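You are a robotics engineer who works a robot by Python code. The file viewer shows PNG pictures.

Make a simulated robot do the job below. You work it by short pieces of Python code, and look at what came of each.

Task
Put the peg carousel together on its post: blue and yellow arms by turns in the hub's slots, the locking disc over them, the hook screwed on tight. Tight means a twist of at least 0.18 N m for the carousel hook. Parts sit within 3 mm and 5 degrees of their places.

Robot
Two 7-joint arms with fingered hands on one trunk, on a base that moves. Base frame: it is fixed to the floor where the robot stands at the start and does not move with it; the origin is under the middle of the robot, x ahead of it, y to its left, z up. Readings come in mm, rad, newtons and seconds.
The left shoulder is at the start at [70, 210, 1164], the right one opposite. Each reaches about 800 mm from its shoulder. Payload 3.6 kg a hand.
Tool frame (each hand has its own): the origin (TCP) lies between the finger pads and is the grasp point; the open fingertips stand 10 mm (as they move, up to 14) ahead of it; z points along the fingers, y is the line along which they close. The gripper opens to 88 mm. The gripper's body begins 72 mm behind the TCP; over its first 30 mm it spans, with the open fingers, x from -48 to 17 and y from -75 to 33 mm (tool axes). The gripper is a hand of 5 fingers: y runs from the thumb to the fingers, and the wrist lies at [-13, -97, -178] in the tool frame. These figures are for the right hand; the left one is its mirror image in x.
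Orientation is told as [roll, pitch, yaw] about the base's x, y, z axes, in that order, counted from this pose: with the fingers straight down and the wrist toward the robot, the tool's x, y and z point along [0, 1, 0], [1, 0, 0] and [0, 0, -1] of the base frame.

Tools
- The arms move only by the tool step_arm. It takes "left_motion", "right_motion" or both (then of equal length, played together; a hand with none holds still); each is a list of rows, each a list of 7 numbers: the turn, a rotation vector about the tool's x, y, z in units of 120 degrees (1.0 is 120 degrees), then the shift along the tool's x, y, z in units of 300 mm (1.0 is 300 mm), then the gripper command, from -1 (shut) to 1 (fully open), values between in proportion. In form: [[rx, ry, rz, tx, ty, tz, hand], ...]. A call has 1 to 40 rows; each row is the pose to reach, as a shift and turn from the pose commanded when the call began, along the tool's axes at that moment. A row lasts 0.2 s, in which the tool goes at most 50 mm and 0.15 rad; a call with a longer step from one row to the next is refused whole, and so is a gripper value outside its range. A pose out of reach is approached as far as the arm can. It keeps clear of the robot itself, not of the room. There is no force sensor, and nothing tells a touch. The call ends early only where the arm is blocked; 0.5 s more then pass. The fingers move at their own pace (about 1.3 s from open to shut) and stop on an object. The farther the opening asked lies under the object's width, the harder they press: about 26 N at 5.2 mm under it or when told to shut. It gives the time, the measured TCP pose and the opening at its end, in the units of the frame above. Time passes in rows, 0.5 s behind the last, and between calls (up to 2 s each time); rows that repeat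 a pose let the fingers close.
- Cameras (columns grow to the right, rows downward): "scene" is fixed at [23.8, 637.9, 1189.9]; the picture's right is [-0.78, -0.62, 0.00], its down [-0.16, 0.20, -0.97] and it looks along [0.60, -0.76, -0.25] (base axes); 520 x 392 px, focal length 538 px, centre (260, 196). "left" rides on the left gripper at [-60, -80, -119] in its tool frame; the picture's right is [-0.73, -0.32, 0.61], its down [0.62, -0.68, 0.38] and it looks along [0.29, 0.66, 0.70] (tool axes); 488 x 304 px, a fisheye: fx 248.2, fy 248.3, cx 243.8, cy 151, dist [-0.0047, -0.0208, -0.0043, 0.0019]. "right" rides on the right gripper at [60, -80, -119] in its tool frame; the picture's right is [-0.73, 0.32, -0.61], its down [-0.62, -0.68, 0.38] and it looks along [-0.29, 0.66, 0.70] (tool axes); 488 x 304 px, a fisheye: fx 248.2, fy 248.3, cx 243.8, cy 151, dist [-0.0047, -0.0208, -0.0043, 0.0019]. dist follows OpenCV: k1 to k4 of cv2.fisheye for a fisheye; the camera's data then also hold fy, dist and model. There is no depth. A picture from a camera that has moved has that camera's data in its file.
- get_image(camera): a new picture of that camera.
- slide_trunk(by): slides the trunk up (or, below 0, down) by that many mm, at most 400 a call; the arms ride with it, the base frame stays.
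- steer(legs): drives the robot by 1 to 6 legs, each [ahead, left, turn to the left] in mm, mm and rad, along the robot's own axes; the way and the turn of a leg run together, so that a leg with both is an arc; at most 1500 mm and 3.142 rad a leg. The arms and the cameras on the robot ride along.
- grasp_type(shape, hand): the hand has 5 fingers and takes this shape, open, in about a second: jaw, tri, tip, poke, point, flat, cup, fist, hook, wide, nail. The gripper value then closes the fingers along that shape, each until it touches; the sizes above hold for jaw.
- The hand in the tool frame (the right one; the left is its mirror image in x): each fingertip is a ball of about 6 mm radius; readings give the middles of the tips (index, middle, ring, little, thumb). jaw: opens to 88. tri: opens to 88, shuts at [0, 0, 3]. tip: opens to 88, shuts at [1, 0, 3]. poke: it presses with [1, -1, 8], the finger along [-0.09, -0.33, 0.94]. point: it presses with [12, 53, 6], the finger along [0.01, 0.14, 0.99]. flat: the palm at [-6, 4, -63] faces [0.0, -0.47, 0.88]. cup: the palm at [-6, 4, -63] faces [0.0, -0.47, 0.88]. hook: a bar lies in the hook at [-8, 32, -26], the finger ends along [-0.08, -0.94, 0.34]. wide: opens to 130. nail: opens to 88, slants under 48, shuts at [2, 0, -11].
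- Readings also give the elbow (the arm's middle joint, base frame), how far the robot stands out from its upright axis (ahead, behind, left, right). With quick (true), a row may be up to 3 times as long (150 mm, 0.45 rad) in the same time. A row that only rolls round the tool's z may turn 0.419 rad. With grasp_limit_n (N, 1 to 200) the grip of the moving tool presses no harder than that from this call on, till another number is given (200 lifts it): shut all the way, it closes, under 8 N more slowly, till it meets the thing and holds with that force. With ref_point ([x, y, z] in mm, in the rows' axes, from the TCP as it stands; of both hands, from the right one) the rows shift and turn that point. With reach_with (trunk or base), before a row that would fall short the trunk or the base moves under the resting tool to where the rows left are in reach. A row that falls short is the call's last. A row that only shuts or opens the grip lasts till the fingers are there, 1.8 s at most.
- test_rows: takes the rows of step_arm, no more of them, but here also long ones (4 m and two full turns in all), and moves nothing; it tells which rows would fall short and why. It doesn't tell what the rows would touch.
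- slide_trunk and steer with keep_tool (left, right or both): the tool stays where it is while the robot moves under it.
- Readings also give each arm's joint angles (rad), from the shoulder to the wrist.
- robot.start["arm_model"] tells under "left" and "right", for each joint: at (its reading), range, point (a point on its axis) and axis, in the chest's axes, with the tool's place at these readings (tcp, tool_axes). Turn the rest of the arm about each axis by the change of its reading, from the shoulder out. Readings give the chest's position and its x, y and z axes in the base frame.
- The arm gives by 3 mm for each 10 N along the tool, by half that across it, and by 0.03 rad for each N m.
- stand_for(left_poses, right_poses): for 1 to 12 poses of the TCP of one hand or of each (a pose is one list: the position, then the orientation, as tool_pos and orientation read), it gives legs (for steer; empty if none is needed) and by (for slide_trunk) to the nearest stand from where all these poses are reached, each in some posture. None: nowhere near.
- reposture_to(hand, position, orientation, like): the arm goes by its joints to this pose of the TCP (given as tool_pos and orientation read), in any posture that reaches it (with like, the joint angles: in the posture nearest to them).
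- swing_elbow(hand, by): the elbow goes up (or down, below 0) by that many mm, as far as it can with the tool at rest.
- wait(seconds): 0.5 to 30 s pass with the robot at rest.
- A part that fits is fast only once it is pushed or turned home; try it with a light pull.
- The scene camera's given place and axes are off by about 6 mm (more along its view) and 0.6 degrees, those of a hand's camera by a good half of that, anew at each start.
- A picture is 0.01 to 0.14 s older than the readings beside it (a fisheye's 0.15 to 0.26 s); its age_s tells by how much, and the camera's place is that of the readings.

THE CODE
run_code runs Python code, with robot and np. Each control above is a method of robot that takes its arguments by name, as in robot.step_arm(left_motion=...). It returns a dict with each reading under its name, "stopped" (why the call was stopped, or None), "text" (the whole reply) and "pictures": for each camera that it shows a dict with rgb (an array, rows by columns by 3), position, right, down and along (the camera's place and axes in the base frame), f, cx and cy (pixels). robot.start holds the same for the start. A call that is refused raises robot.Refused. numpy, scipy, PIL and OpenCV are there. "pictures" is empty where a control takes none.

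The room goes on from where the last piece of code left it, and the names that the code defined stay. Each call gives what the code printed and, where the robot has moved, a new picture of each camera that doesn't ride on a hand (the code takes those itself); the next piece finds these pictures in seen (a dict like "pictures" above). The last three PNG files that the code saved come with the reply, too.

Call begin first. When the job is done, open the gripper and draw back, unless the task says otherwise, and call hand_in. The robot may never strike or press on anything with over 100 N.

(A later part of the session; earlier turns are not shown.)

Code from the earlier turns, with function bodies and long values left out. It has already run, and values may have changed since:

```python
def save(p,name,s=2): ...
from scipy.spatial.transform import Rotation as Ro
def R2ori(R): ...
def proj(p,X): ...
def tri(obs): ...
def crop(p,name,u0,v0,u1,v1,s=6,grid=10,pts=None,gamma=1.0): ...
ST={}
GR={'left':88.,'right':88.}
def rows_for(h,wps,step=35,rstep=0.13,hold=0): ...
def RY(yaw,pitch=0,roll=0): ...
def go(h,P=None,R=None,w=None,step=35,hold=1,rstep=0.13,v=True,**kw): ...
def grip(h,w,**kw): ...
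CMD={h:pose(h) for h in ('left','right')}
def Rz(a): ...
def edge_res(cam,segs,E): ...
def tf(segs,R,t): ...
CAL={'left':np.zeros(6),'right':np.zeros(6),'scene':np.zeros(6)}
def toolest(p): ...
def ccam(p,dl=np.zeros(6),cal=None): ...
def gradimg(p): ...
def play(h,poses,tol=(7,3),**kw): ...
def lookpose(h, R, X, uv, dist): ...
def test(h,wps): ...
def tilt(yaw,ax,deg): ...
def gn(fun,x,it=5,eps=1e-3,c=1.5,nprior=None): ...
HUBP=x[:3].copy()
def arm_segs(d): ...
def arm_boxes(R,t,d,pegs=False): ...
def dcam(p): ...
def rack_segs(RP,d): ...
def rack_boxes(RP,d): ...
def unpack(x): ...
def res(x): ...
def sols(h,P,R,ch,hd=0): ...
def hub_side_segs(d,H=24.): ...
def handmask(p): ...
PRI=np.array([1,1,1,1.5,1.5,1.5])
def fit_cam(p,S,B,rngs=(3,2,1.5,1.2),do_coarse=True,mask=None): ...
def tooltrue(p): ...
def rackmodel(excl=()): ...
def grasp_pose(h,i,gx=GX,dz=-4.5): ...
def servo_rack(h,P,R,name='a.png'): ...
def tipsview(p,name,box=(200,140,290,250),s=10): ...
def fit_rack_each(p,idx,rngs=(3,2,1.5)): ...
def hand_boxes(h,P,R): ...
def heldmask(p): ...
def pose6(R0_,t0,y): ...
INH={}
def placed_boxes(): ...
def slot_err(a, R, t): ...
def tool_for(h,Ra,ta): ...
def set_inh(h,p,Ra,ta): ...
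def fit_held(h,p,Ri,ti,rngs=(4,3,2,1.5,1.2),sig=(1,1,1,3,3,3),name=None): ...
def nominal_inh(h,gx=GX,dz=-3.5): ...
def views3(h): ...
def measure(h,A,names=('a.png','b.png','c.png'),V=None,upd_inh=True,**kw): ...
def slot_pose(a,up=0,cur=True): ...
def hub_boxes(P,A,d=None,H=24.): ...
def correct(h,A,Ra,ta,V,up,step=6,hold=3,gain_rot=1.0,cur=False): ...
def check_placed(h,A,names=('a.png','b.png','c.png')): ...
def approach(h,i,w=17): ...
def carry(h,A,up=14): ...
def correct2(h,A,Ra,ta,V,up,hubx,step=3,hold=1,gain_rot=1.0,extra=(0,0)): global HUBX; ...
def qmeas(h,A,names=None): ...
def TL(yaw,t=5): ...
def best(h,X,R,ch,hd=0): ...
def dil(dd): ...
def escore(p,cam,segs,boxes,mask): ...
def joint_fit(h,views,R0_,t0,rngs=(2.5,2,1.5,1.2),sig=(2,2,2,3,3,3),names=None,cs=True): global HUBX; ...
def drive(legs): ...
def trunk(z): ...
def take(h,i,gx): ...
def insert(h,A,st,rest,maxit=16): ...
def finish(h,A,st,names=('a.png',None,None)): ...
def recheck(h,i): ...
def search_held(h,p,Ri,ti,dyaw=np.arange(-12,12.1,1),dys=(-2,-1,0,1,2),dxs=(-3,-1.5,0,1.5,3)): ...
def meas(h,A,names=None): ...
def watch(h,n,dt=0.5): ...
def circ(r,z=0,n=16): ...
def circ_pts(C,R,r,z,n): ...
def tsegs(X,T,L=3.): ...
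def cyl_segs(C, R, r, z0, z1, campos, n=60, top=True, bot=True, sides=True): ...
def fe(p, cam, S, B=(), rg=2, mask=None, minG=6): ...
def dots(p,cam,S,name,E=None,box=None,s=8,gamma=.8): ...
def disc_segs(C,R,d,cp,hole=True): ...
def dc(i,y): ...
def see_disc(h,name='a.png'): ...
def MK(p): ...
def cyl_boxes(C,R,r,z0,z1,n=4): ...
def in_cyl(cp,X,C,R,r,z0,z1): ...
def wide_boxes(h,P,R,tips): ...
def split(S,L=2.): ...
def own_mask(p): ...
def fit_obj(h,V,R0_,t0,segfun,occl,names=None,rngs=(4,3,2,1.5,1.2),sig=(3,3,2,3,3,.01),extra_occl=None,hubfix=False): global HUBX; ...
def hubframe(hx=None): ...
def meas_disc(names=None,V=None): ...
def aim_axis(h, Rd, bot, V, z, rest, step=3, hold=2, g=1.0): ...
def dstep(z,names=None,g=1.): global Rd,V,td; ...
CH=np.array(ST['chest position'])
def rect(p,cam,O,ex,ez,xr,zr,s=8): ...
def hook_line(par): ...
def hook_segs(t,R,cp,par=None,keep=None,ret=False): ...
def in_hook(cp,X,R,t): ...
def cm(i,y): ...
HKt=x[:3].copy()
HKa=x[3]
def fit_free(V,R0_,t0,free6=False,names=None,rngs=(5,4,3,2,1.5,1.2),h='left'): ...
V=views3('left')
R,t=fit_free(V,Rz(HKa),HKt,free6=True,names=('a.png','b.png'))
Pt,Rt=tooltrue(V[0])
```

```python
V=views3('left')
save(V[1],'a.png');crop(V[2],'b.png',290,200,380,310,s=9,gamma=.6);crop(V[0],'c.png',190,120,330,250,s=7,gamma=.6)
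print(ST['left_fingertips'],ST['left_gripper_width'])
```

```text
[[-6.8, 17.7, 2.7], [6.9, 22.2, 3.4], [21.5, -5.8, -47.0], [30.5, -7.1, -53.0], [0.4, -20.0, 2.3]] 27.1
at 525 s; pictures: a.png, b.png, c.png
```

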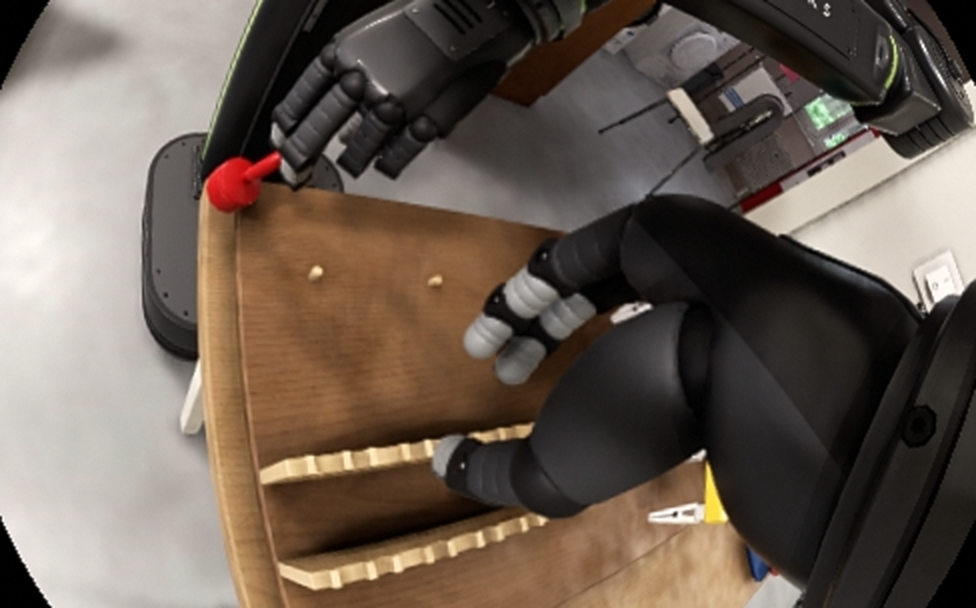

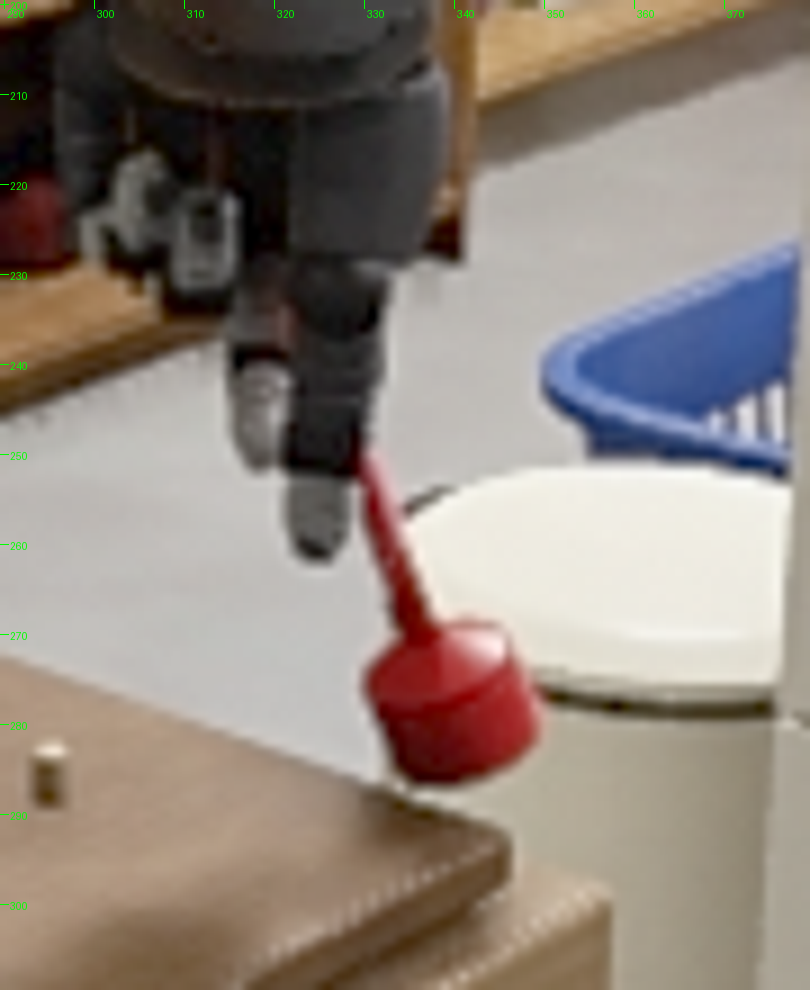

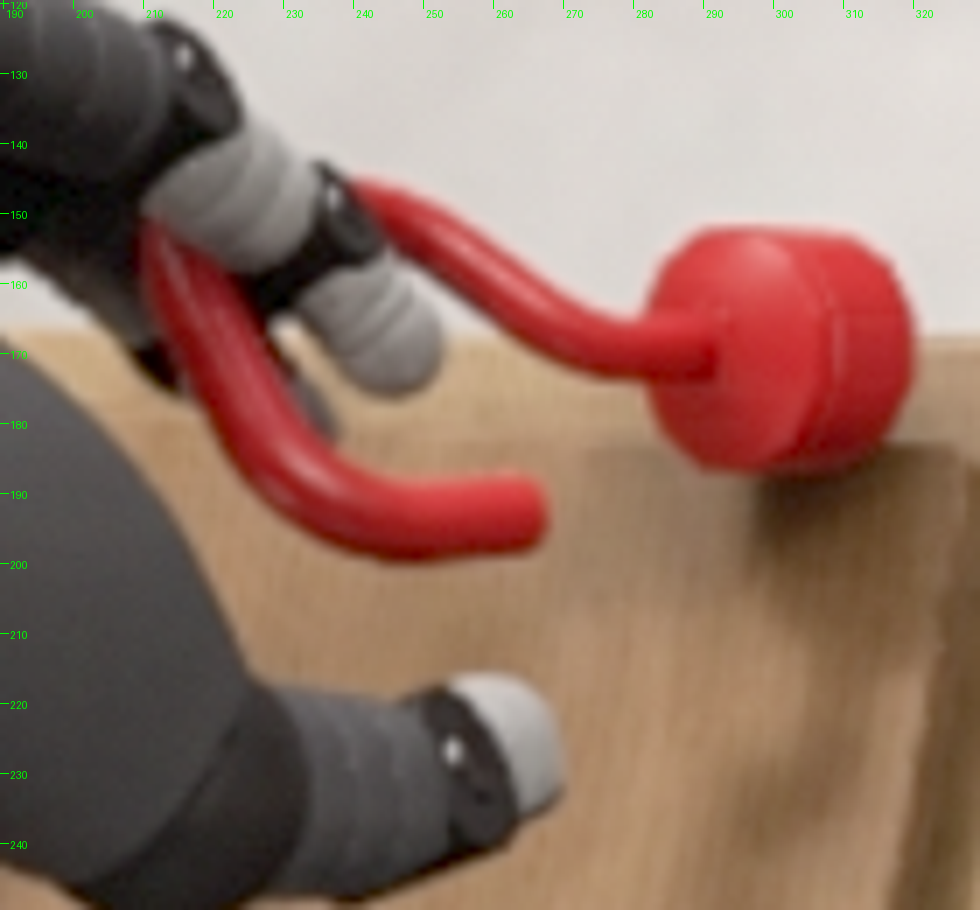

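```python
V2=views3('left')
print('diff',np.abs(V2[0]['rgb'][140:210,260:330].astype(float)-V[0]['rgb'][140:210,260:330]).mean(),np.abs(V2[0]['rgb'][220:290,300:370].astype(float)-V[0]['rgb'][220:290,300:370]).mean())
cs=[dcam(V[0]),dcam(V[1]),ccam(V[2])]
ap,e=tri([(cs[0],290,169),(cs[1],123.5,88.5),(cs[2],335.7,270.5)]);print(ap,e)
from scipy.optimize import least_squares
def f6(y):
    R,t=pose6(Rz(HKa),ap,y);t=t-R@[0,0,23]
    L=lambda s,z:t+R@[s,0,z]
    return np.concatenate([proj(cs[0],L(0,23))[0]-[290,169],proj(cs[1],L(0,23))[0]-[123.5,88.5],proj(cs[2],L(0,23))[0]-[335.7,270.5],proj(cs[0],L(21,64))[0]-[265,193],proj(cs[2],L(0,10))[0]-[338.5,278],proj(cs[0],L(0,10))[0]-[301.5,169.5],proj(cs[0],L(17,85))[0]-[231,187]])
s=least_squares(f6,np.zeros(6));R,t=pose6(Rz(HKa),ap,s.x);t=t-R@[0,0,23];print(s.x,s.fun.round(1))
import functools
R,t=fit_free(V,R,t,free6=True,names=('a.png','b.png'),rngs=(4,3,2,1.5))
Pt,Rt=tooltrue(V[0]);print(t,R.round(2));print('tool',Rt.T@(t-Pt),(Rt.T@R).round(2))
for nm,q in (('knee',(-21,0,57)),('leg top',(-21,0,75)),('bend',(-17,0,85)),('bar0',(-7,0,89)),('bar1',(9,0,89)),('tipleg',(21,0,76)),('tip',(21,0,64))): print(nm,Rt.T@(t+R@q-Pt))
crop(V2[0],'c.png',190,120,330,250,s=7,gamma=.6)
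```

```text
diff 5.401156462585034 5.593401360544218
[449.3  -94.15 846.49] [array([-0.8,  1.2]), array([-0.6, -0.2]), array([ 0.3, -0. ])]
[ -0.74  -0.23  -0.38 -16.08  17.59   5.48] [ 0.2  1.  -0.9 -0.5  0.8  0.3 -2.4 -1.6  0.8 -0.7 -0.5  0.6  1.9  1.1]
  n [103, 65, 98] rms 0.91 d [ 1.26 -2.34 -1.45 -2.4  -3.28 -2.8 ] sd [0.36 0.59 0.3  0.14 0.23 0.39] dl [-0.87 -0.46  0.65 -0.36  0.75 -0.06]
[ 443.28 -103.31  823.62] [[-0.62 -0.74  0.25]
 [ 0.78 -0.55  0.31]
 [-0.1   0.39  0.92]]
tool [-33.26  27.74  65.52] [[-0.05 -0.92  0.38]
 [-0.99  0.01 -0.11]
 [ 0.09 -0.38 -0.92]]
knee [-10.42  42.49  11.2 ]
leg top [-3.55 40.56 -5.32]
bend [  0.05  35.51 -14.13]
bar0 [  1.06  25.13 -16.85]
bar1 [  0.23   9.23 -15.33]
tipleg [-5.35 -1.3  -2.26]
tip [-9.93 -0.02  8.76]
at 525 s; pictures: a.png, b.png, c.png
```

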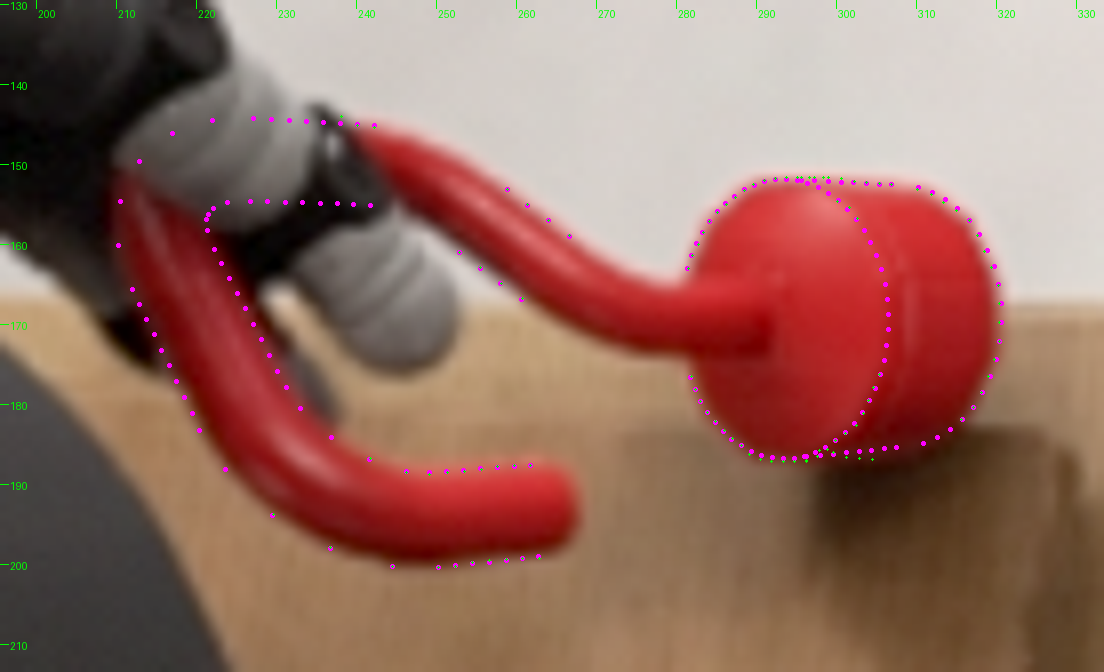

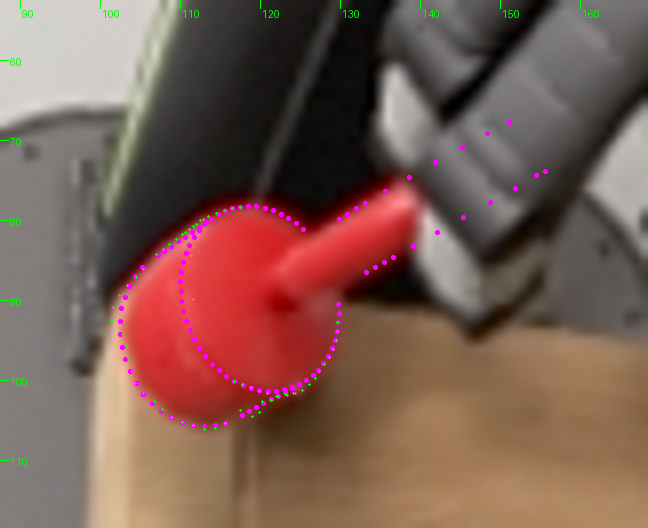

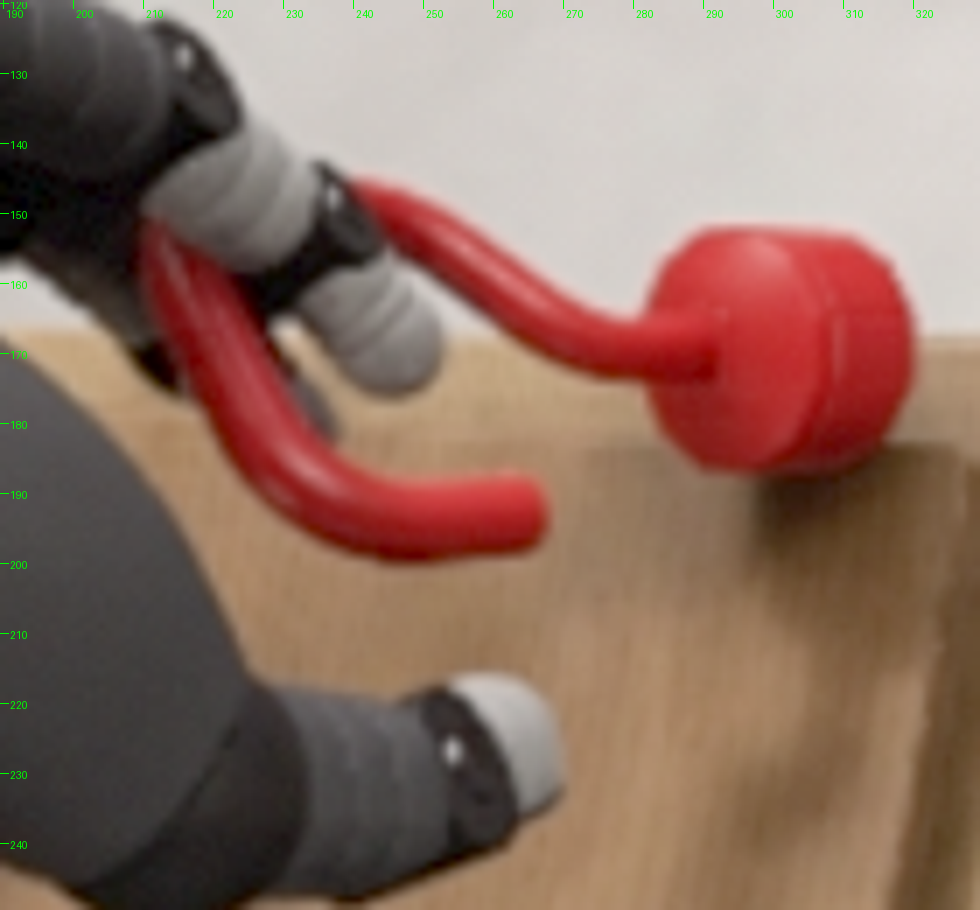

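```python
P0=CMD['left'][0].copy();R0h=CMD['left'][1]
play('left',rows_for('left',[(P0+[2,6,4],R0h,GR['left'],5),(P0+[35,95,8],R0h,GR['left'],16)],hold=0))
print(ST['left_fingertips'],ST['left_gripper_width'],ST['clock'])
Vp=V;V=views3('left')
save(V[0],'a.png');save(V[1],'b.png')
```

```text
[[-7.5, 20.9, 3.0], [6.9, 20.6, 2.6], [21.5, -5.9, -45.6], [30.1, -6.5, -51.9], [-0.3, -21.4, 2.1]] 30.5 526.7
at 527 s; pictures: scene, a.png, b.png
```

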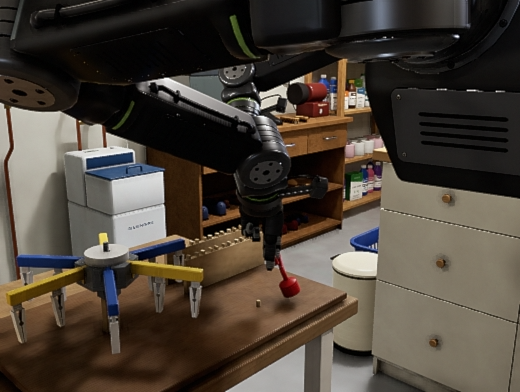

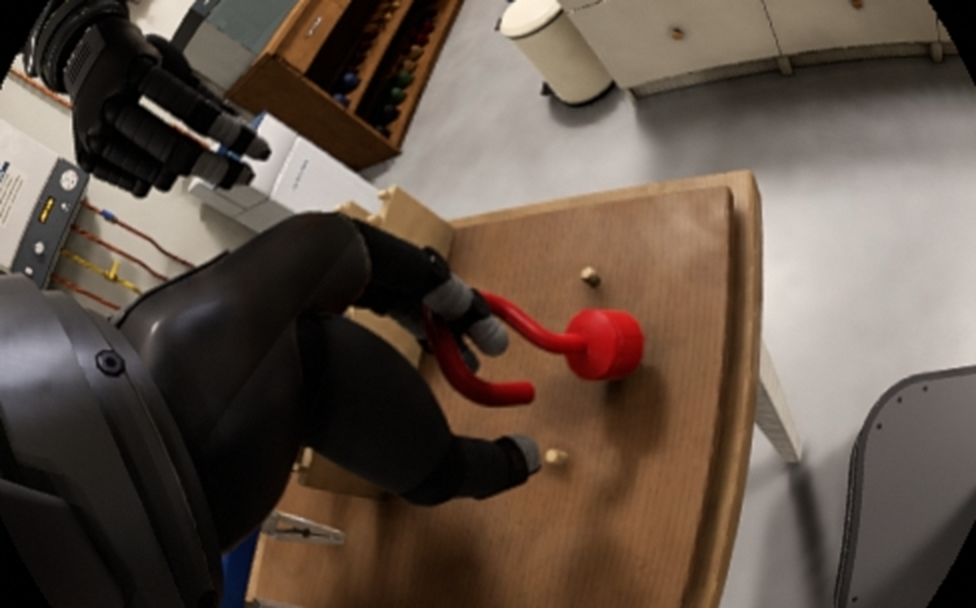

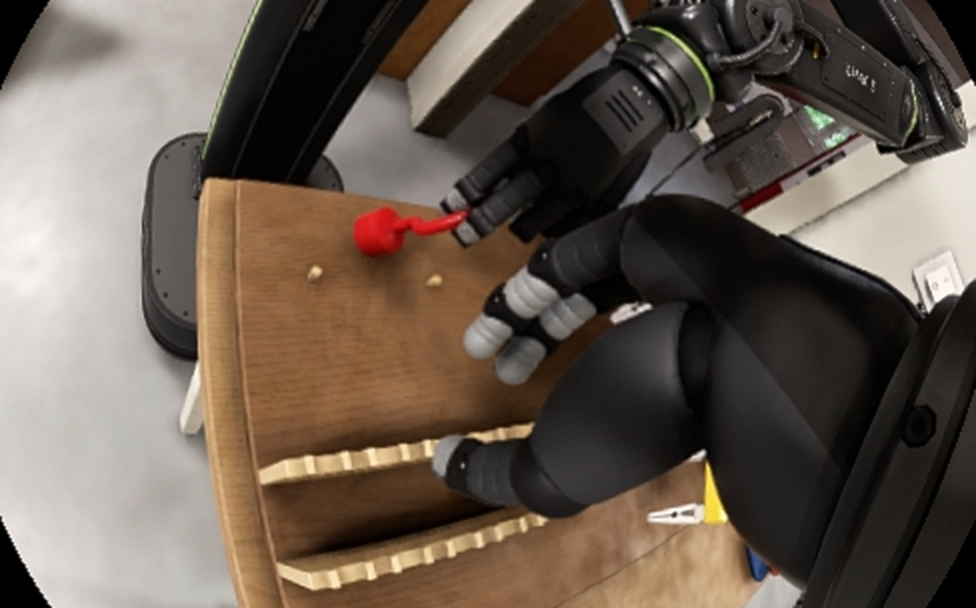

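```python
INH['left']=(Rt.T@R,Rt.T@(t-Pt))
def pred(h,p):
    P,Rr=toolest(p);return Rr@INH[h][0],P+Rr@INH[h][1]
R,t=fit_free(V,*pred('left',V[0]),free6=True,names=('a.png','b.png','c.png'),rngs=(5,4,3,2,1.5))
Pt,Rt=tooltrue(V[0]);print(t,R.round(2));print('tool',Rt.T@(t-Pt),(Rt.T@R).round(2));INH['left']=(Rt.T@R,Rt.T@(t-Pt))
for th in (40,50,60):
    print(th,[(y,best('right',HUBP+[0,0,32],RY(y,0,th),CH)) for y in range(-60,140,15)])
# grip frames round the hook's axis
for th in (50,):
  for da in (-60,-30,0,30,60):
    Rg=R@RY(-90+da,0,th);Pg=t+R@[0,0,10]+[0,0,30]
    print(th,da,np.degrees(R2ori(Rg)),best('right',Pg,Rg,CH))
```

```text
n [100, 73, 93] rms 0.85 d [-1.42  1.82  0.12  0.23 -0.52 -2.06] sd [0.41 0.56 0.32 0.14 0.21 0.47] dl [-0.48 -0.57  0.34 -0.33  0.3   0.01]
[478.19  -7.61 829.97] [[-0.59 -0.77  0.25]
 [ 0.8  -0.52  0.3 ]
 [-0.1   0.38  0.92]]
tool [-32.6   25.24  65.75] [[-0.02 -0.93  0.38]
 [-1.   -0.02 -0.1 ]
 [ 0.1  -0.38 -0.92]]
40 [(-60, None), (-45, None), (-30, 0.11), (-15, 0.33), (0, 0.61), (15, 0.73), (30, 0.71), (45, 0.65), (60, 0.52), (75, None), (90, None), (105, None), (120, None), (135, None)]
50 [(-60, None), (-45, None), (-30, 0.19), (-15, 0.36), (0, 0.69), (15, 0.77), (30, 0.74), (45, 0.64), (60, 0.41), (75, None), (90, None), (105, None), (120, None), (135, None)]
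60 [(-60, None), (-45, 0.13), (-30, 0.37), (-15, 0.52), (0, 0.78), (15, 0.8), (30, 0.74), (45, 0.61), (60, 0.26), (75, None), (90, None), (105, None), (120, None), (135, None)]
50 -60 [ 27.82   5.74 -25.64] 0.11
50 -30 [33.36 15.93  3.15] 0.26
50 0 [43.73 22.05 34.27] 0.58
50 30 [56.2  22.07 66.7 ] 0.4
50 60 [66.59 15.98 97.83] None
at 527 s; pictures: a.png, b.png, c.png
```

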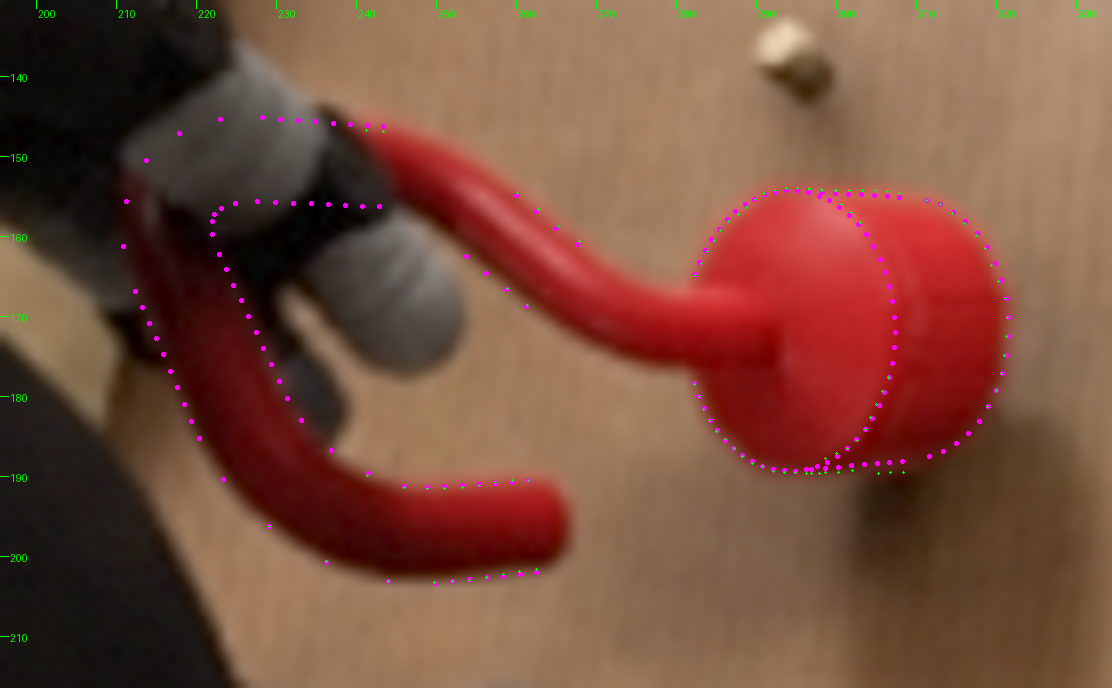

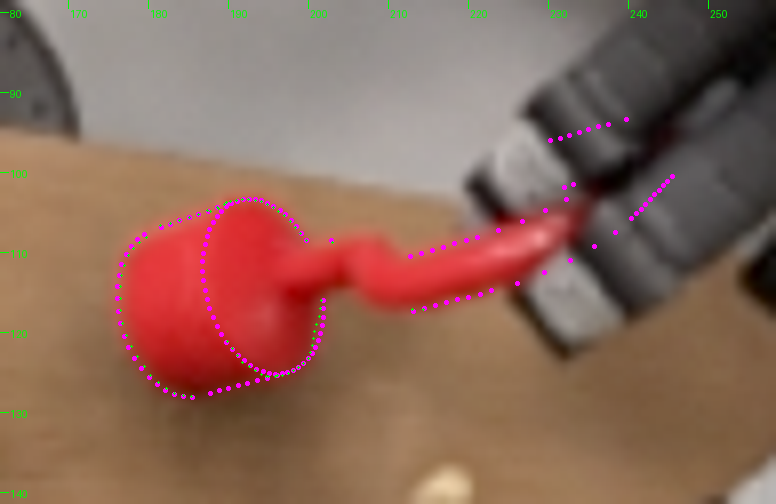

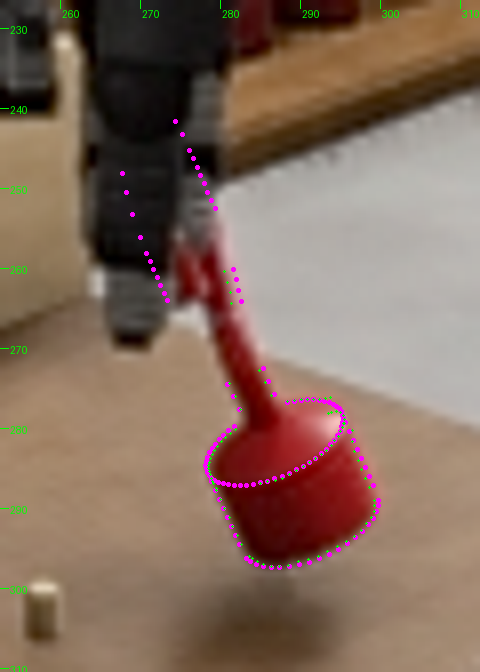

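```python
import itertools
def box(a,b): return np.array(list(itertools.product(*zip(a,b))),float)
HPTS=dict(fing=box((-13,20,-60),(13,55,9)),ring=box((-48,-15,-75),(-14,50,-38)),thumb=box((-10,-50,-70),(20,-20,8)),body=box((-48,-75,-102),(17,33,-72)))
Rg=R@RY(-90,0,50);Pg=t+R@[0,0,10]-Rg[:,2]*3
print(Rg.round(2),Pg)
for k,b in HPTS.items(): print(k,(b@Rg.T+Pg)[:,2].min().round(),(b@Rg.T+Pg)[:,:2].min(0).round(),(b@Rg.T+Pg)[:,:2].max(0).round())
print('wrist',Pg+Rg@[-13,-97,-178],'cam',Pg+Rg@[60,-80,-119])
dz=np.array([0,0,25.])
print(test('right',[((600,-150,985),RY(85,10,22)),(Pg+dz-Rg[:,2]*130,Rg),(Pg+dz-Rg[:,2]*60,Rg),(Pg+dz,Rg)]))
```

```text
[[-0.19  0.77 -0.61]
 [ 0.74  0.52  0.42]
 [ 0.64 -0.38 -0.67]] [482.49  -5.86 841.2 ]
fing 806.0 [490. -30.] [564.  36.]
ring 817.0 [497. -81.] [576.  -6.]
thumb 837.0 [435. -69.] [512.   2.]
body 846.0 [ 466. -123.] [580.  -6.]
wrist [ 519.88 -140.65  988.49] cam [482.66 -52.83 989.37]
every row is in reach
right fingertips at the last pose, as now bent (base frame): [[494.0, 13.0, 861.0], [497.0, 2.0, 852.0], [511.0, -42.0, 886.0], [516.0, -52.0, 884.0], [466.0, -13.0, 871.0]]
at 527 s; pictures: scene
```

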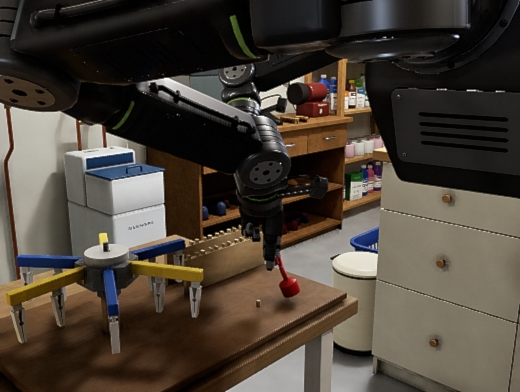

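```python
dz=np.array([0,0,30.])
go('right',(610,-150,985),RY(85,10,22),w=54,grasp_limit_n=200)
go('right',Pg+dz-Rg[:,2]*130,Rg)
go('left',CMD['left'][0]+dz,step=6,hold=1)
V=views3('left')
R,t=fit_free(V,*pred('left',V[0]),free6=True,names=('a.png','b.png'),rngs=(5,4,3,2,1.5))
Pt,Rt=tooltrue(V[0]);print(t,R.round(2));print('tool',Rt.T@(t-Pt),(Rt.T@R).round(2));INH['left']=(Rt.T@R,Rt.T@(t-Pt))
save(V[1],'c.png')
```

```text
right at [ 611.9 -147.7  985. ] [21.89  9.8  84.91] err [1.9 2.3 0. ] [ 0.19 -0.13 -0.07] w 51.9
right at [563.5 -57.3 958.1] [43.72 22.06 34.43] err [ 1.27  2.98 -0.17] [-0.02  0.    0.17] w 51.9
left at [489.7  32.3 925.5] [ -0.06  -0.11 -54.09] err [ 0.3 -0.7 -1. ] [-0.13 -0.02  0.21] w 30.1
  n [106, 75, 83] rms 0.86 d [-0.68 -1.64  0.4  -0.4  -0.07 -1.3 ] sd [0.4  0.54 0.29 0.13 0.22 0.42] dl [-0.25 -1.42  0.23  0.39  0.31 -0.17]
[478.18  -8.73 861.17] [[-0.58 -0.78  0.25]
 [ 0.81 -0.5   0.3 ]
 [-0.11  0.38  0.92]]
tool [-33.08  25.21  65.56] [[ 0.01 -0.92  0.38]
 [-0.99 -0.05 -0.09]
 [ 0.1  -0.38 -0.92]]
at 534 s; pictures: scene, a.png, b.png, c.png
```

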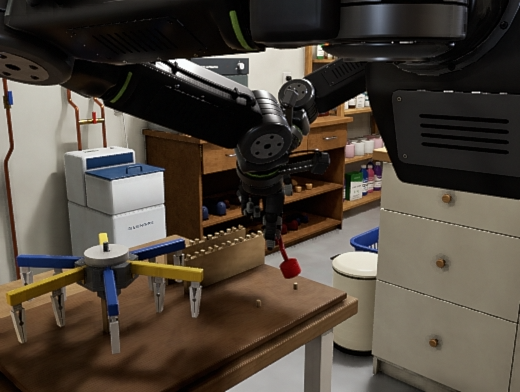

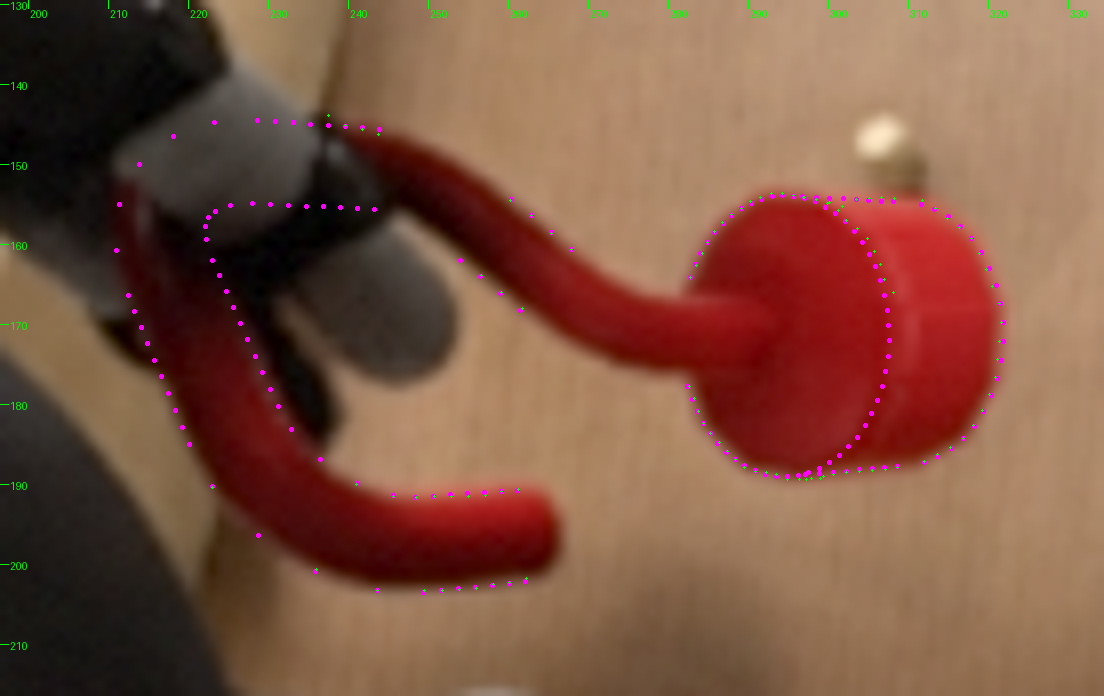

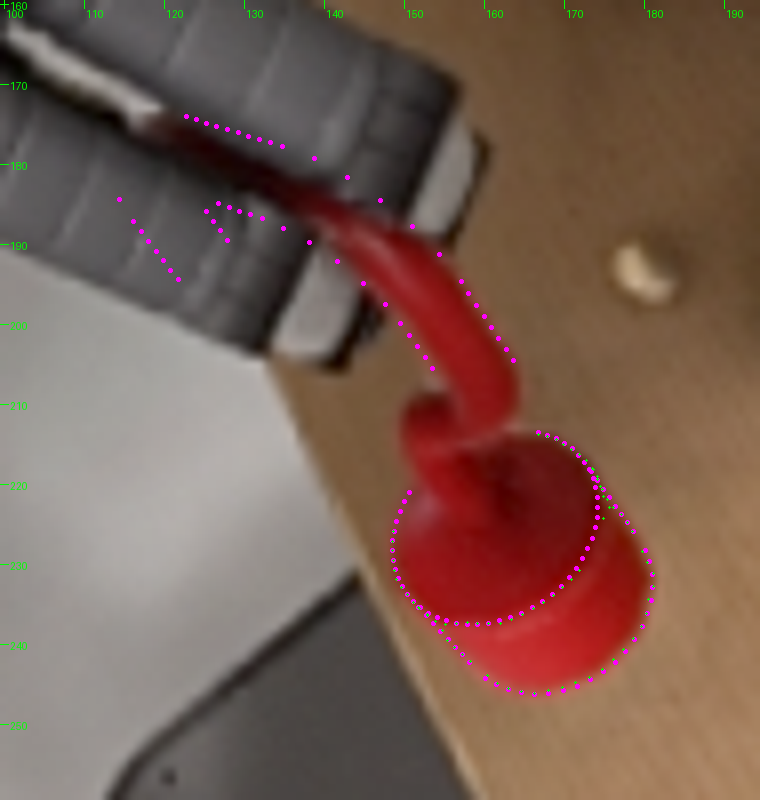

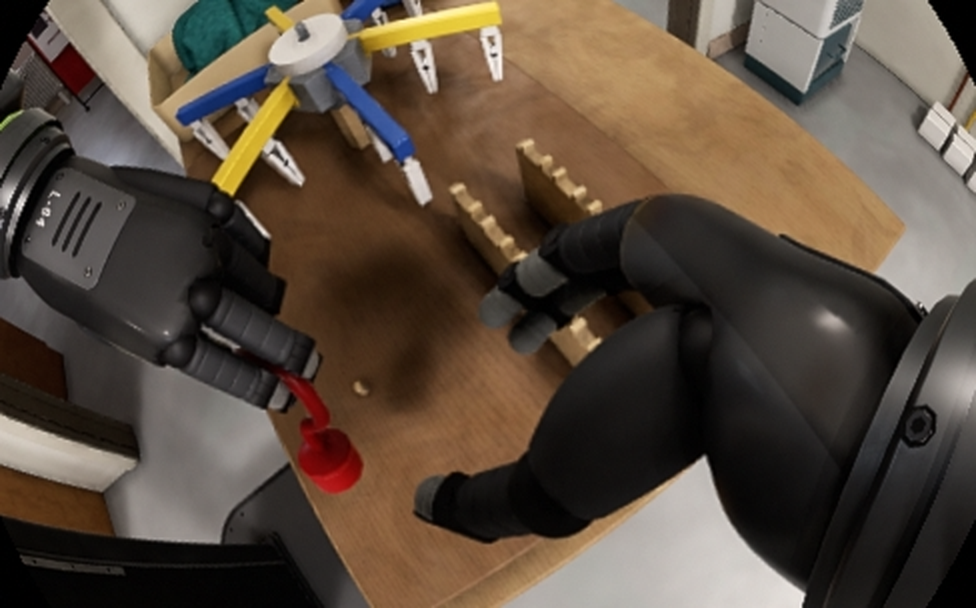

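```python
def fit2(V,R,t,names=None,rngs=(5,4,3,2,1.5)):
    # both hands near the hook: V[0] is the hand to be aimed
    n=len(V);x=np.zeros(6+6*n);pri=np.concatenate([PRI*(0.03 if p['cam']=='scene' else 1) for p in V]);R0_,t0=R,t
    for p in V:
        if p['cam']!='scene': p['te']=toolest(p)
    hb={p['cam']:wide_boxes(p['cam'],*p['te'],p['tips']) for p in V if p['cam']!='scene'}
    def cm(i,y):
        p=V[i];d=y[6+6*i:12+6*i];return ccam(p,d) if p['cam']!='scene' else ccam(p,cal=CAL['scene']+d)
    for rg in rngs:
        R,t=pose6(R0_,t0,x[:6]);Es=[]
        for i,p in enumerate(V):
            cam=cm(i,x);S=hook_segs(t,R,cam['position']);B=sum([b for k,b in hb.items() if k!=p['cam']],[])
            Es.append(((S-t)@R,fe(p,cam,S,B,min(rg,2.5) if p['cam']=='scene' else rg,own_mask(p) if p['cam']!='scene' else None,minG=8)))
        def fun(y):
            return np.concatenate([edge_res(cm(i,y),tf(Es[i][0],*pose6(R0_,t0,y[:6])),Es[i][1])/.4 for i in range(n)]+[y[:6]/3,y[6:]/pri])
        x,r,sd=gn(fun,x,it=2,nprior=len(x))
    R,t=pose6(R0_,t0,x[:6])
    for i,p in enumerate(V):
        if p['cam']!='scene': p['dl']=x[6+6*i:12+6*i]
    print('  n',[len(e[1][0]) for e in Es],'rms',r.std().round(2),'d',x[:6],'sd',sd[:6])
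    for i,nm in enumerate(names or []):
        if nm: dots(V[i],cm(i,x),hook_segs(t,R,cm(i,x)['position']),nm,Es[i][1],gamma=.7)
    return R,t
Rg=R@RY(-90,0,50);Pg=t+R@[0,0,9.7]-Rg[:,2]*3
print(test('right',[(Pg-Rg[:,2]*45,Rg),(Pg,Rg)]))
go('right',Pg-Rg[:,2]*45,Rg,step=15,hold=2)
V=views3('right');R,t=fit2(V,R,t,names=('a.png','b.png'))
Pt,Rt=tooltrue(V[0]);print('nut in right tool',Rt.T@(t+R@[0,0,9.7]-Pt),(Rt.T@R).round(2),V[0]['tips'])
save(V[0],'c.png')
```

```text
every row is in reach
right fingertips at the last pose, as now bent (base frame): [[505.0, 18.0, 862.0], [508.0, 8.0, 853.0], [510.0, -44.0, 893.0], [514.0, -54.0, 890.0], [455.0, -20.0, 882.0]]
right at [511.9 -22.9 902.2] [43.43 22.   33.  ] err [ 2.28  3.47 -0.16] [ 0.11 -0.17  0.08] w 51.9
  n [72, 102, 86] rms 0.92 d [ 2.67  2.97 -1.32 -0.63 -1.56 -4.63] sd [0.4  0.54 0.29 0.15 0.21 0.51]
nut in right tool [-0.52 -1.4  46.73] [[ 0.65  0.05  0.76]
 [ 0.09 -1.   -0.  ]
 [ 0.76  0.07 -0.65]] [[  6.7  31.7   2.5]
 [ -7.7  33.1   3.9]
 [-20.8  -5.9 -47.4]
 [-30.6  -7.1 -51.8]
 [ -0.6 -33.3   2.4]]
at 536 s; pictures: scene, a.png, b.png, c.png
```

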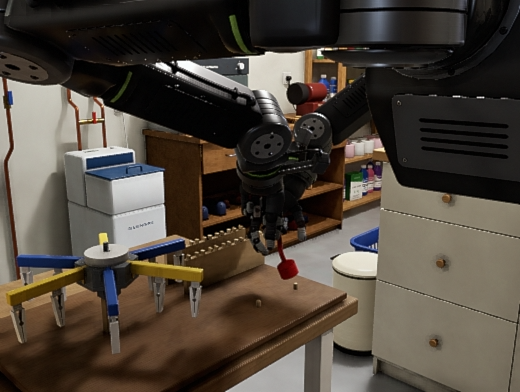

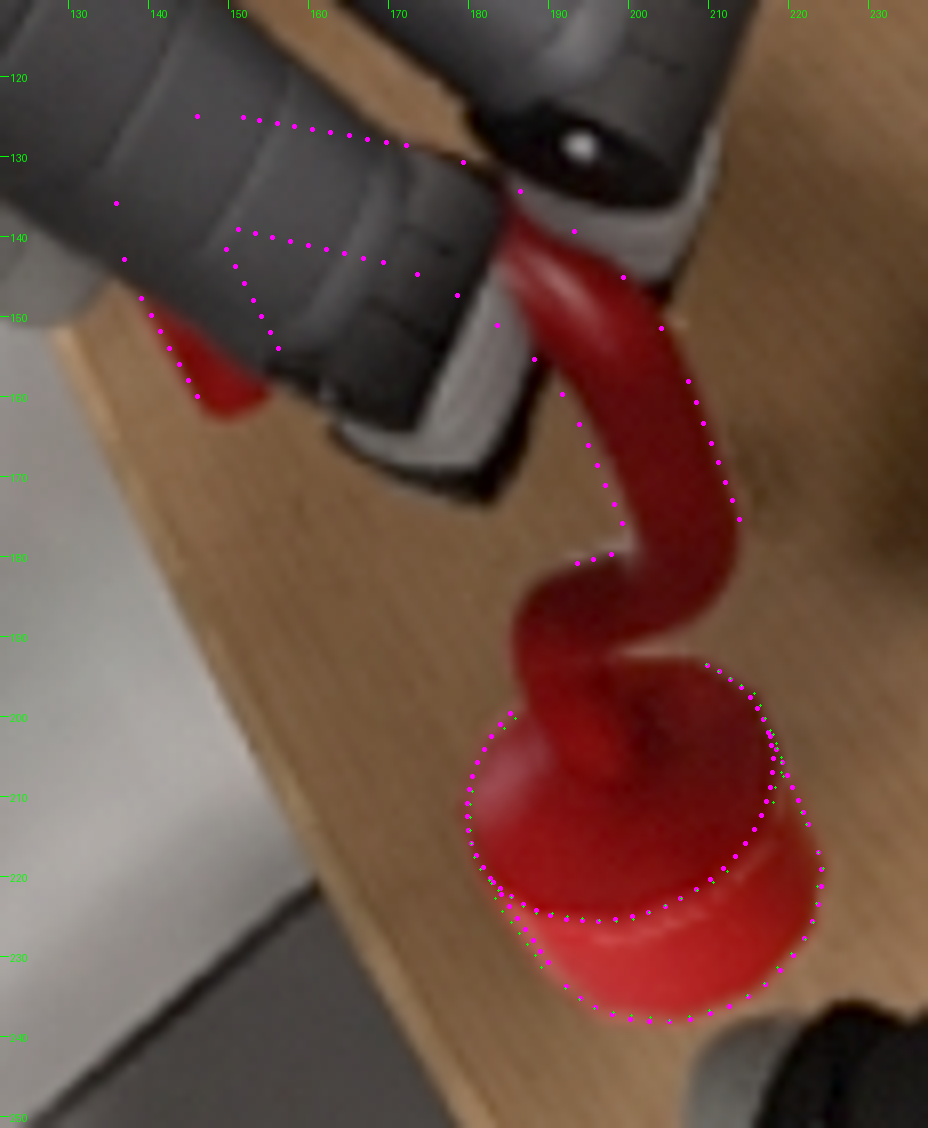

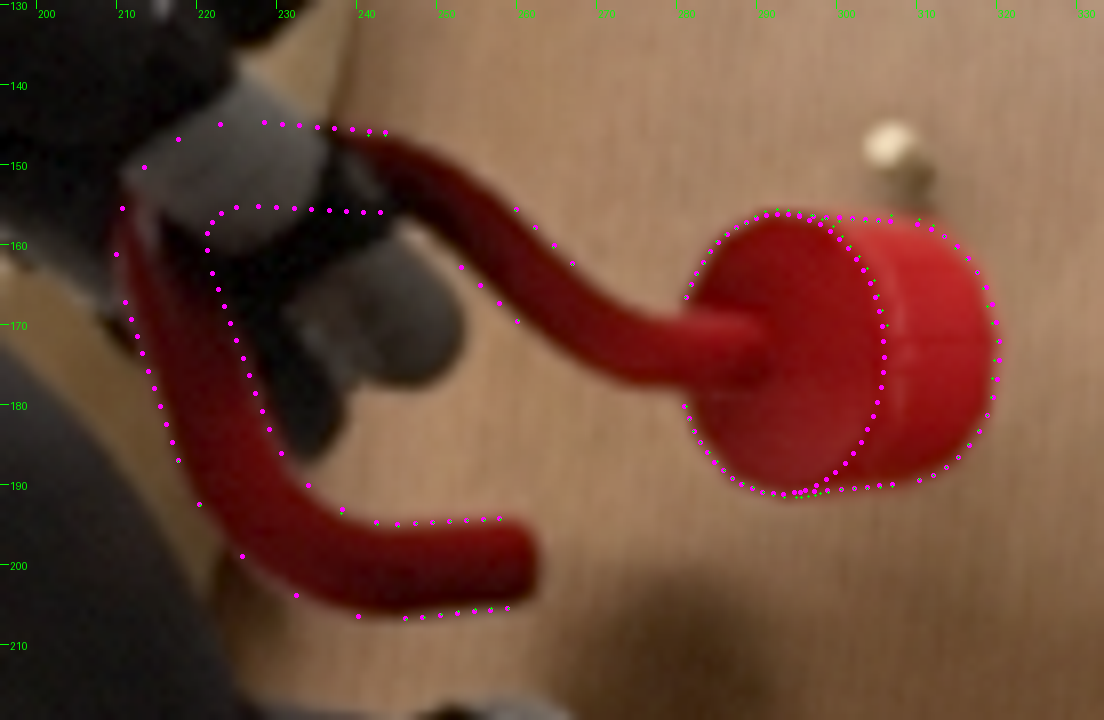

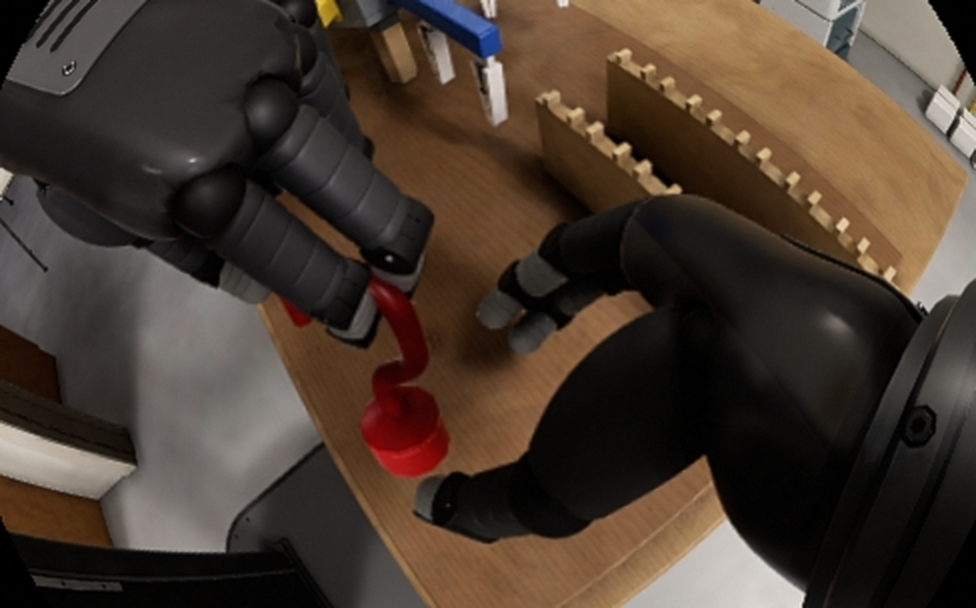

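```python
def aim_rel(h,V,X,want,Rn=None,step=12,hold=1):
    Pt,Rt=tooltrue(V[0]);Pc,Rc=V[0]['cmd']
    Rn=Rt if Rn is None else Rn
    go(h,Pc+(X-Rn@np.array(want,float))-Pt,Rn@Rt.T@Rc,step=step,hold=hold,v=False)
want=np.array([-.3,0,2.8])
aim_rel('right',V,t+R@[0,0,9.7],want,Rn=R@RY(-90,0,50))
for k in range(3):
    V=views3('right');R,t=fit2(V,R,t,names=('a.png','b.png'))
    Pt,Rt=tooltrue(V[0]);e=Rt.T@(t+R@[0,0,9.7]-Pt);print('nut in right tool',e,(Rt.T@R)[:,2].round(2))
    if np.abs(e-want).max()<1.2: break
    aim_rel('right',V,t+R@[0,0,9.7],want)
save(V[0],'c.png')
if np.abs(e-want).max()<1.2:
    grip('right',34,grasp_limit_n=15);grip('right',20,grasp_limit_n=15);go('right',hold=2)
    print(ST['right_fingertips'])
    V=views3('right');R,t=fit2(V,R,t,names=('a.png','b.png'))
    Pt,Rt=tooltrue(V[0]);e=Rt.T@(t+R@[0,0,9.7]-Pt);print('nut in right tool',e,(Rt.T@R).round(2));save(V[0],'c.png')
```

```text
n [54, 62, 79] rms 1.16 d [-3.84 -6.94  3.75 -6.65  1.32 -4.58] sd [0.4  0.56 0.3  0.26 0.41 0.58]
nut in right tool [-4.1  -2.63 -1.28] [ 0.8   0.09 -0.6 ]
  n [70, 87, 86] rms 0.97 d [ 2.01  2.49 -2.06  7.01  0.32 10.67] sd [0.4  0.55 0.29 0.14 0.21 0.31]
nut in right tool [1.89 1.5  3.77] [ 0.78 -0.   -0.62]
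  n [67, 27, 82] rms 1.11 d [  2.03   3.47  -1.55   0.79  -4.52 -11.15] sd [0.42 0.57 0.31 0.21 0.21 0.34]
nut in right tool [1.59 6.53 6.44] [ 0.75 -0.05 -0.65]
at 542 s; pictures: scene, a.png, b.png, c.png
```

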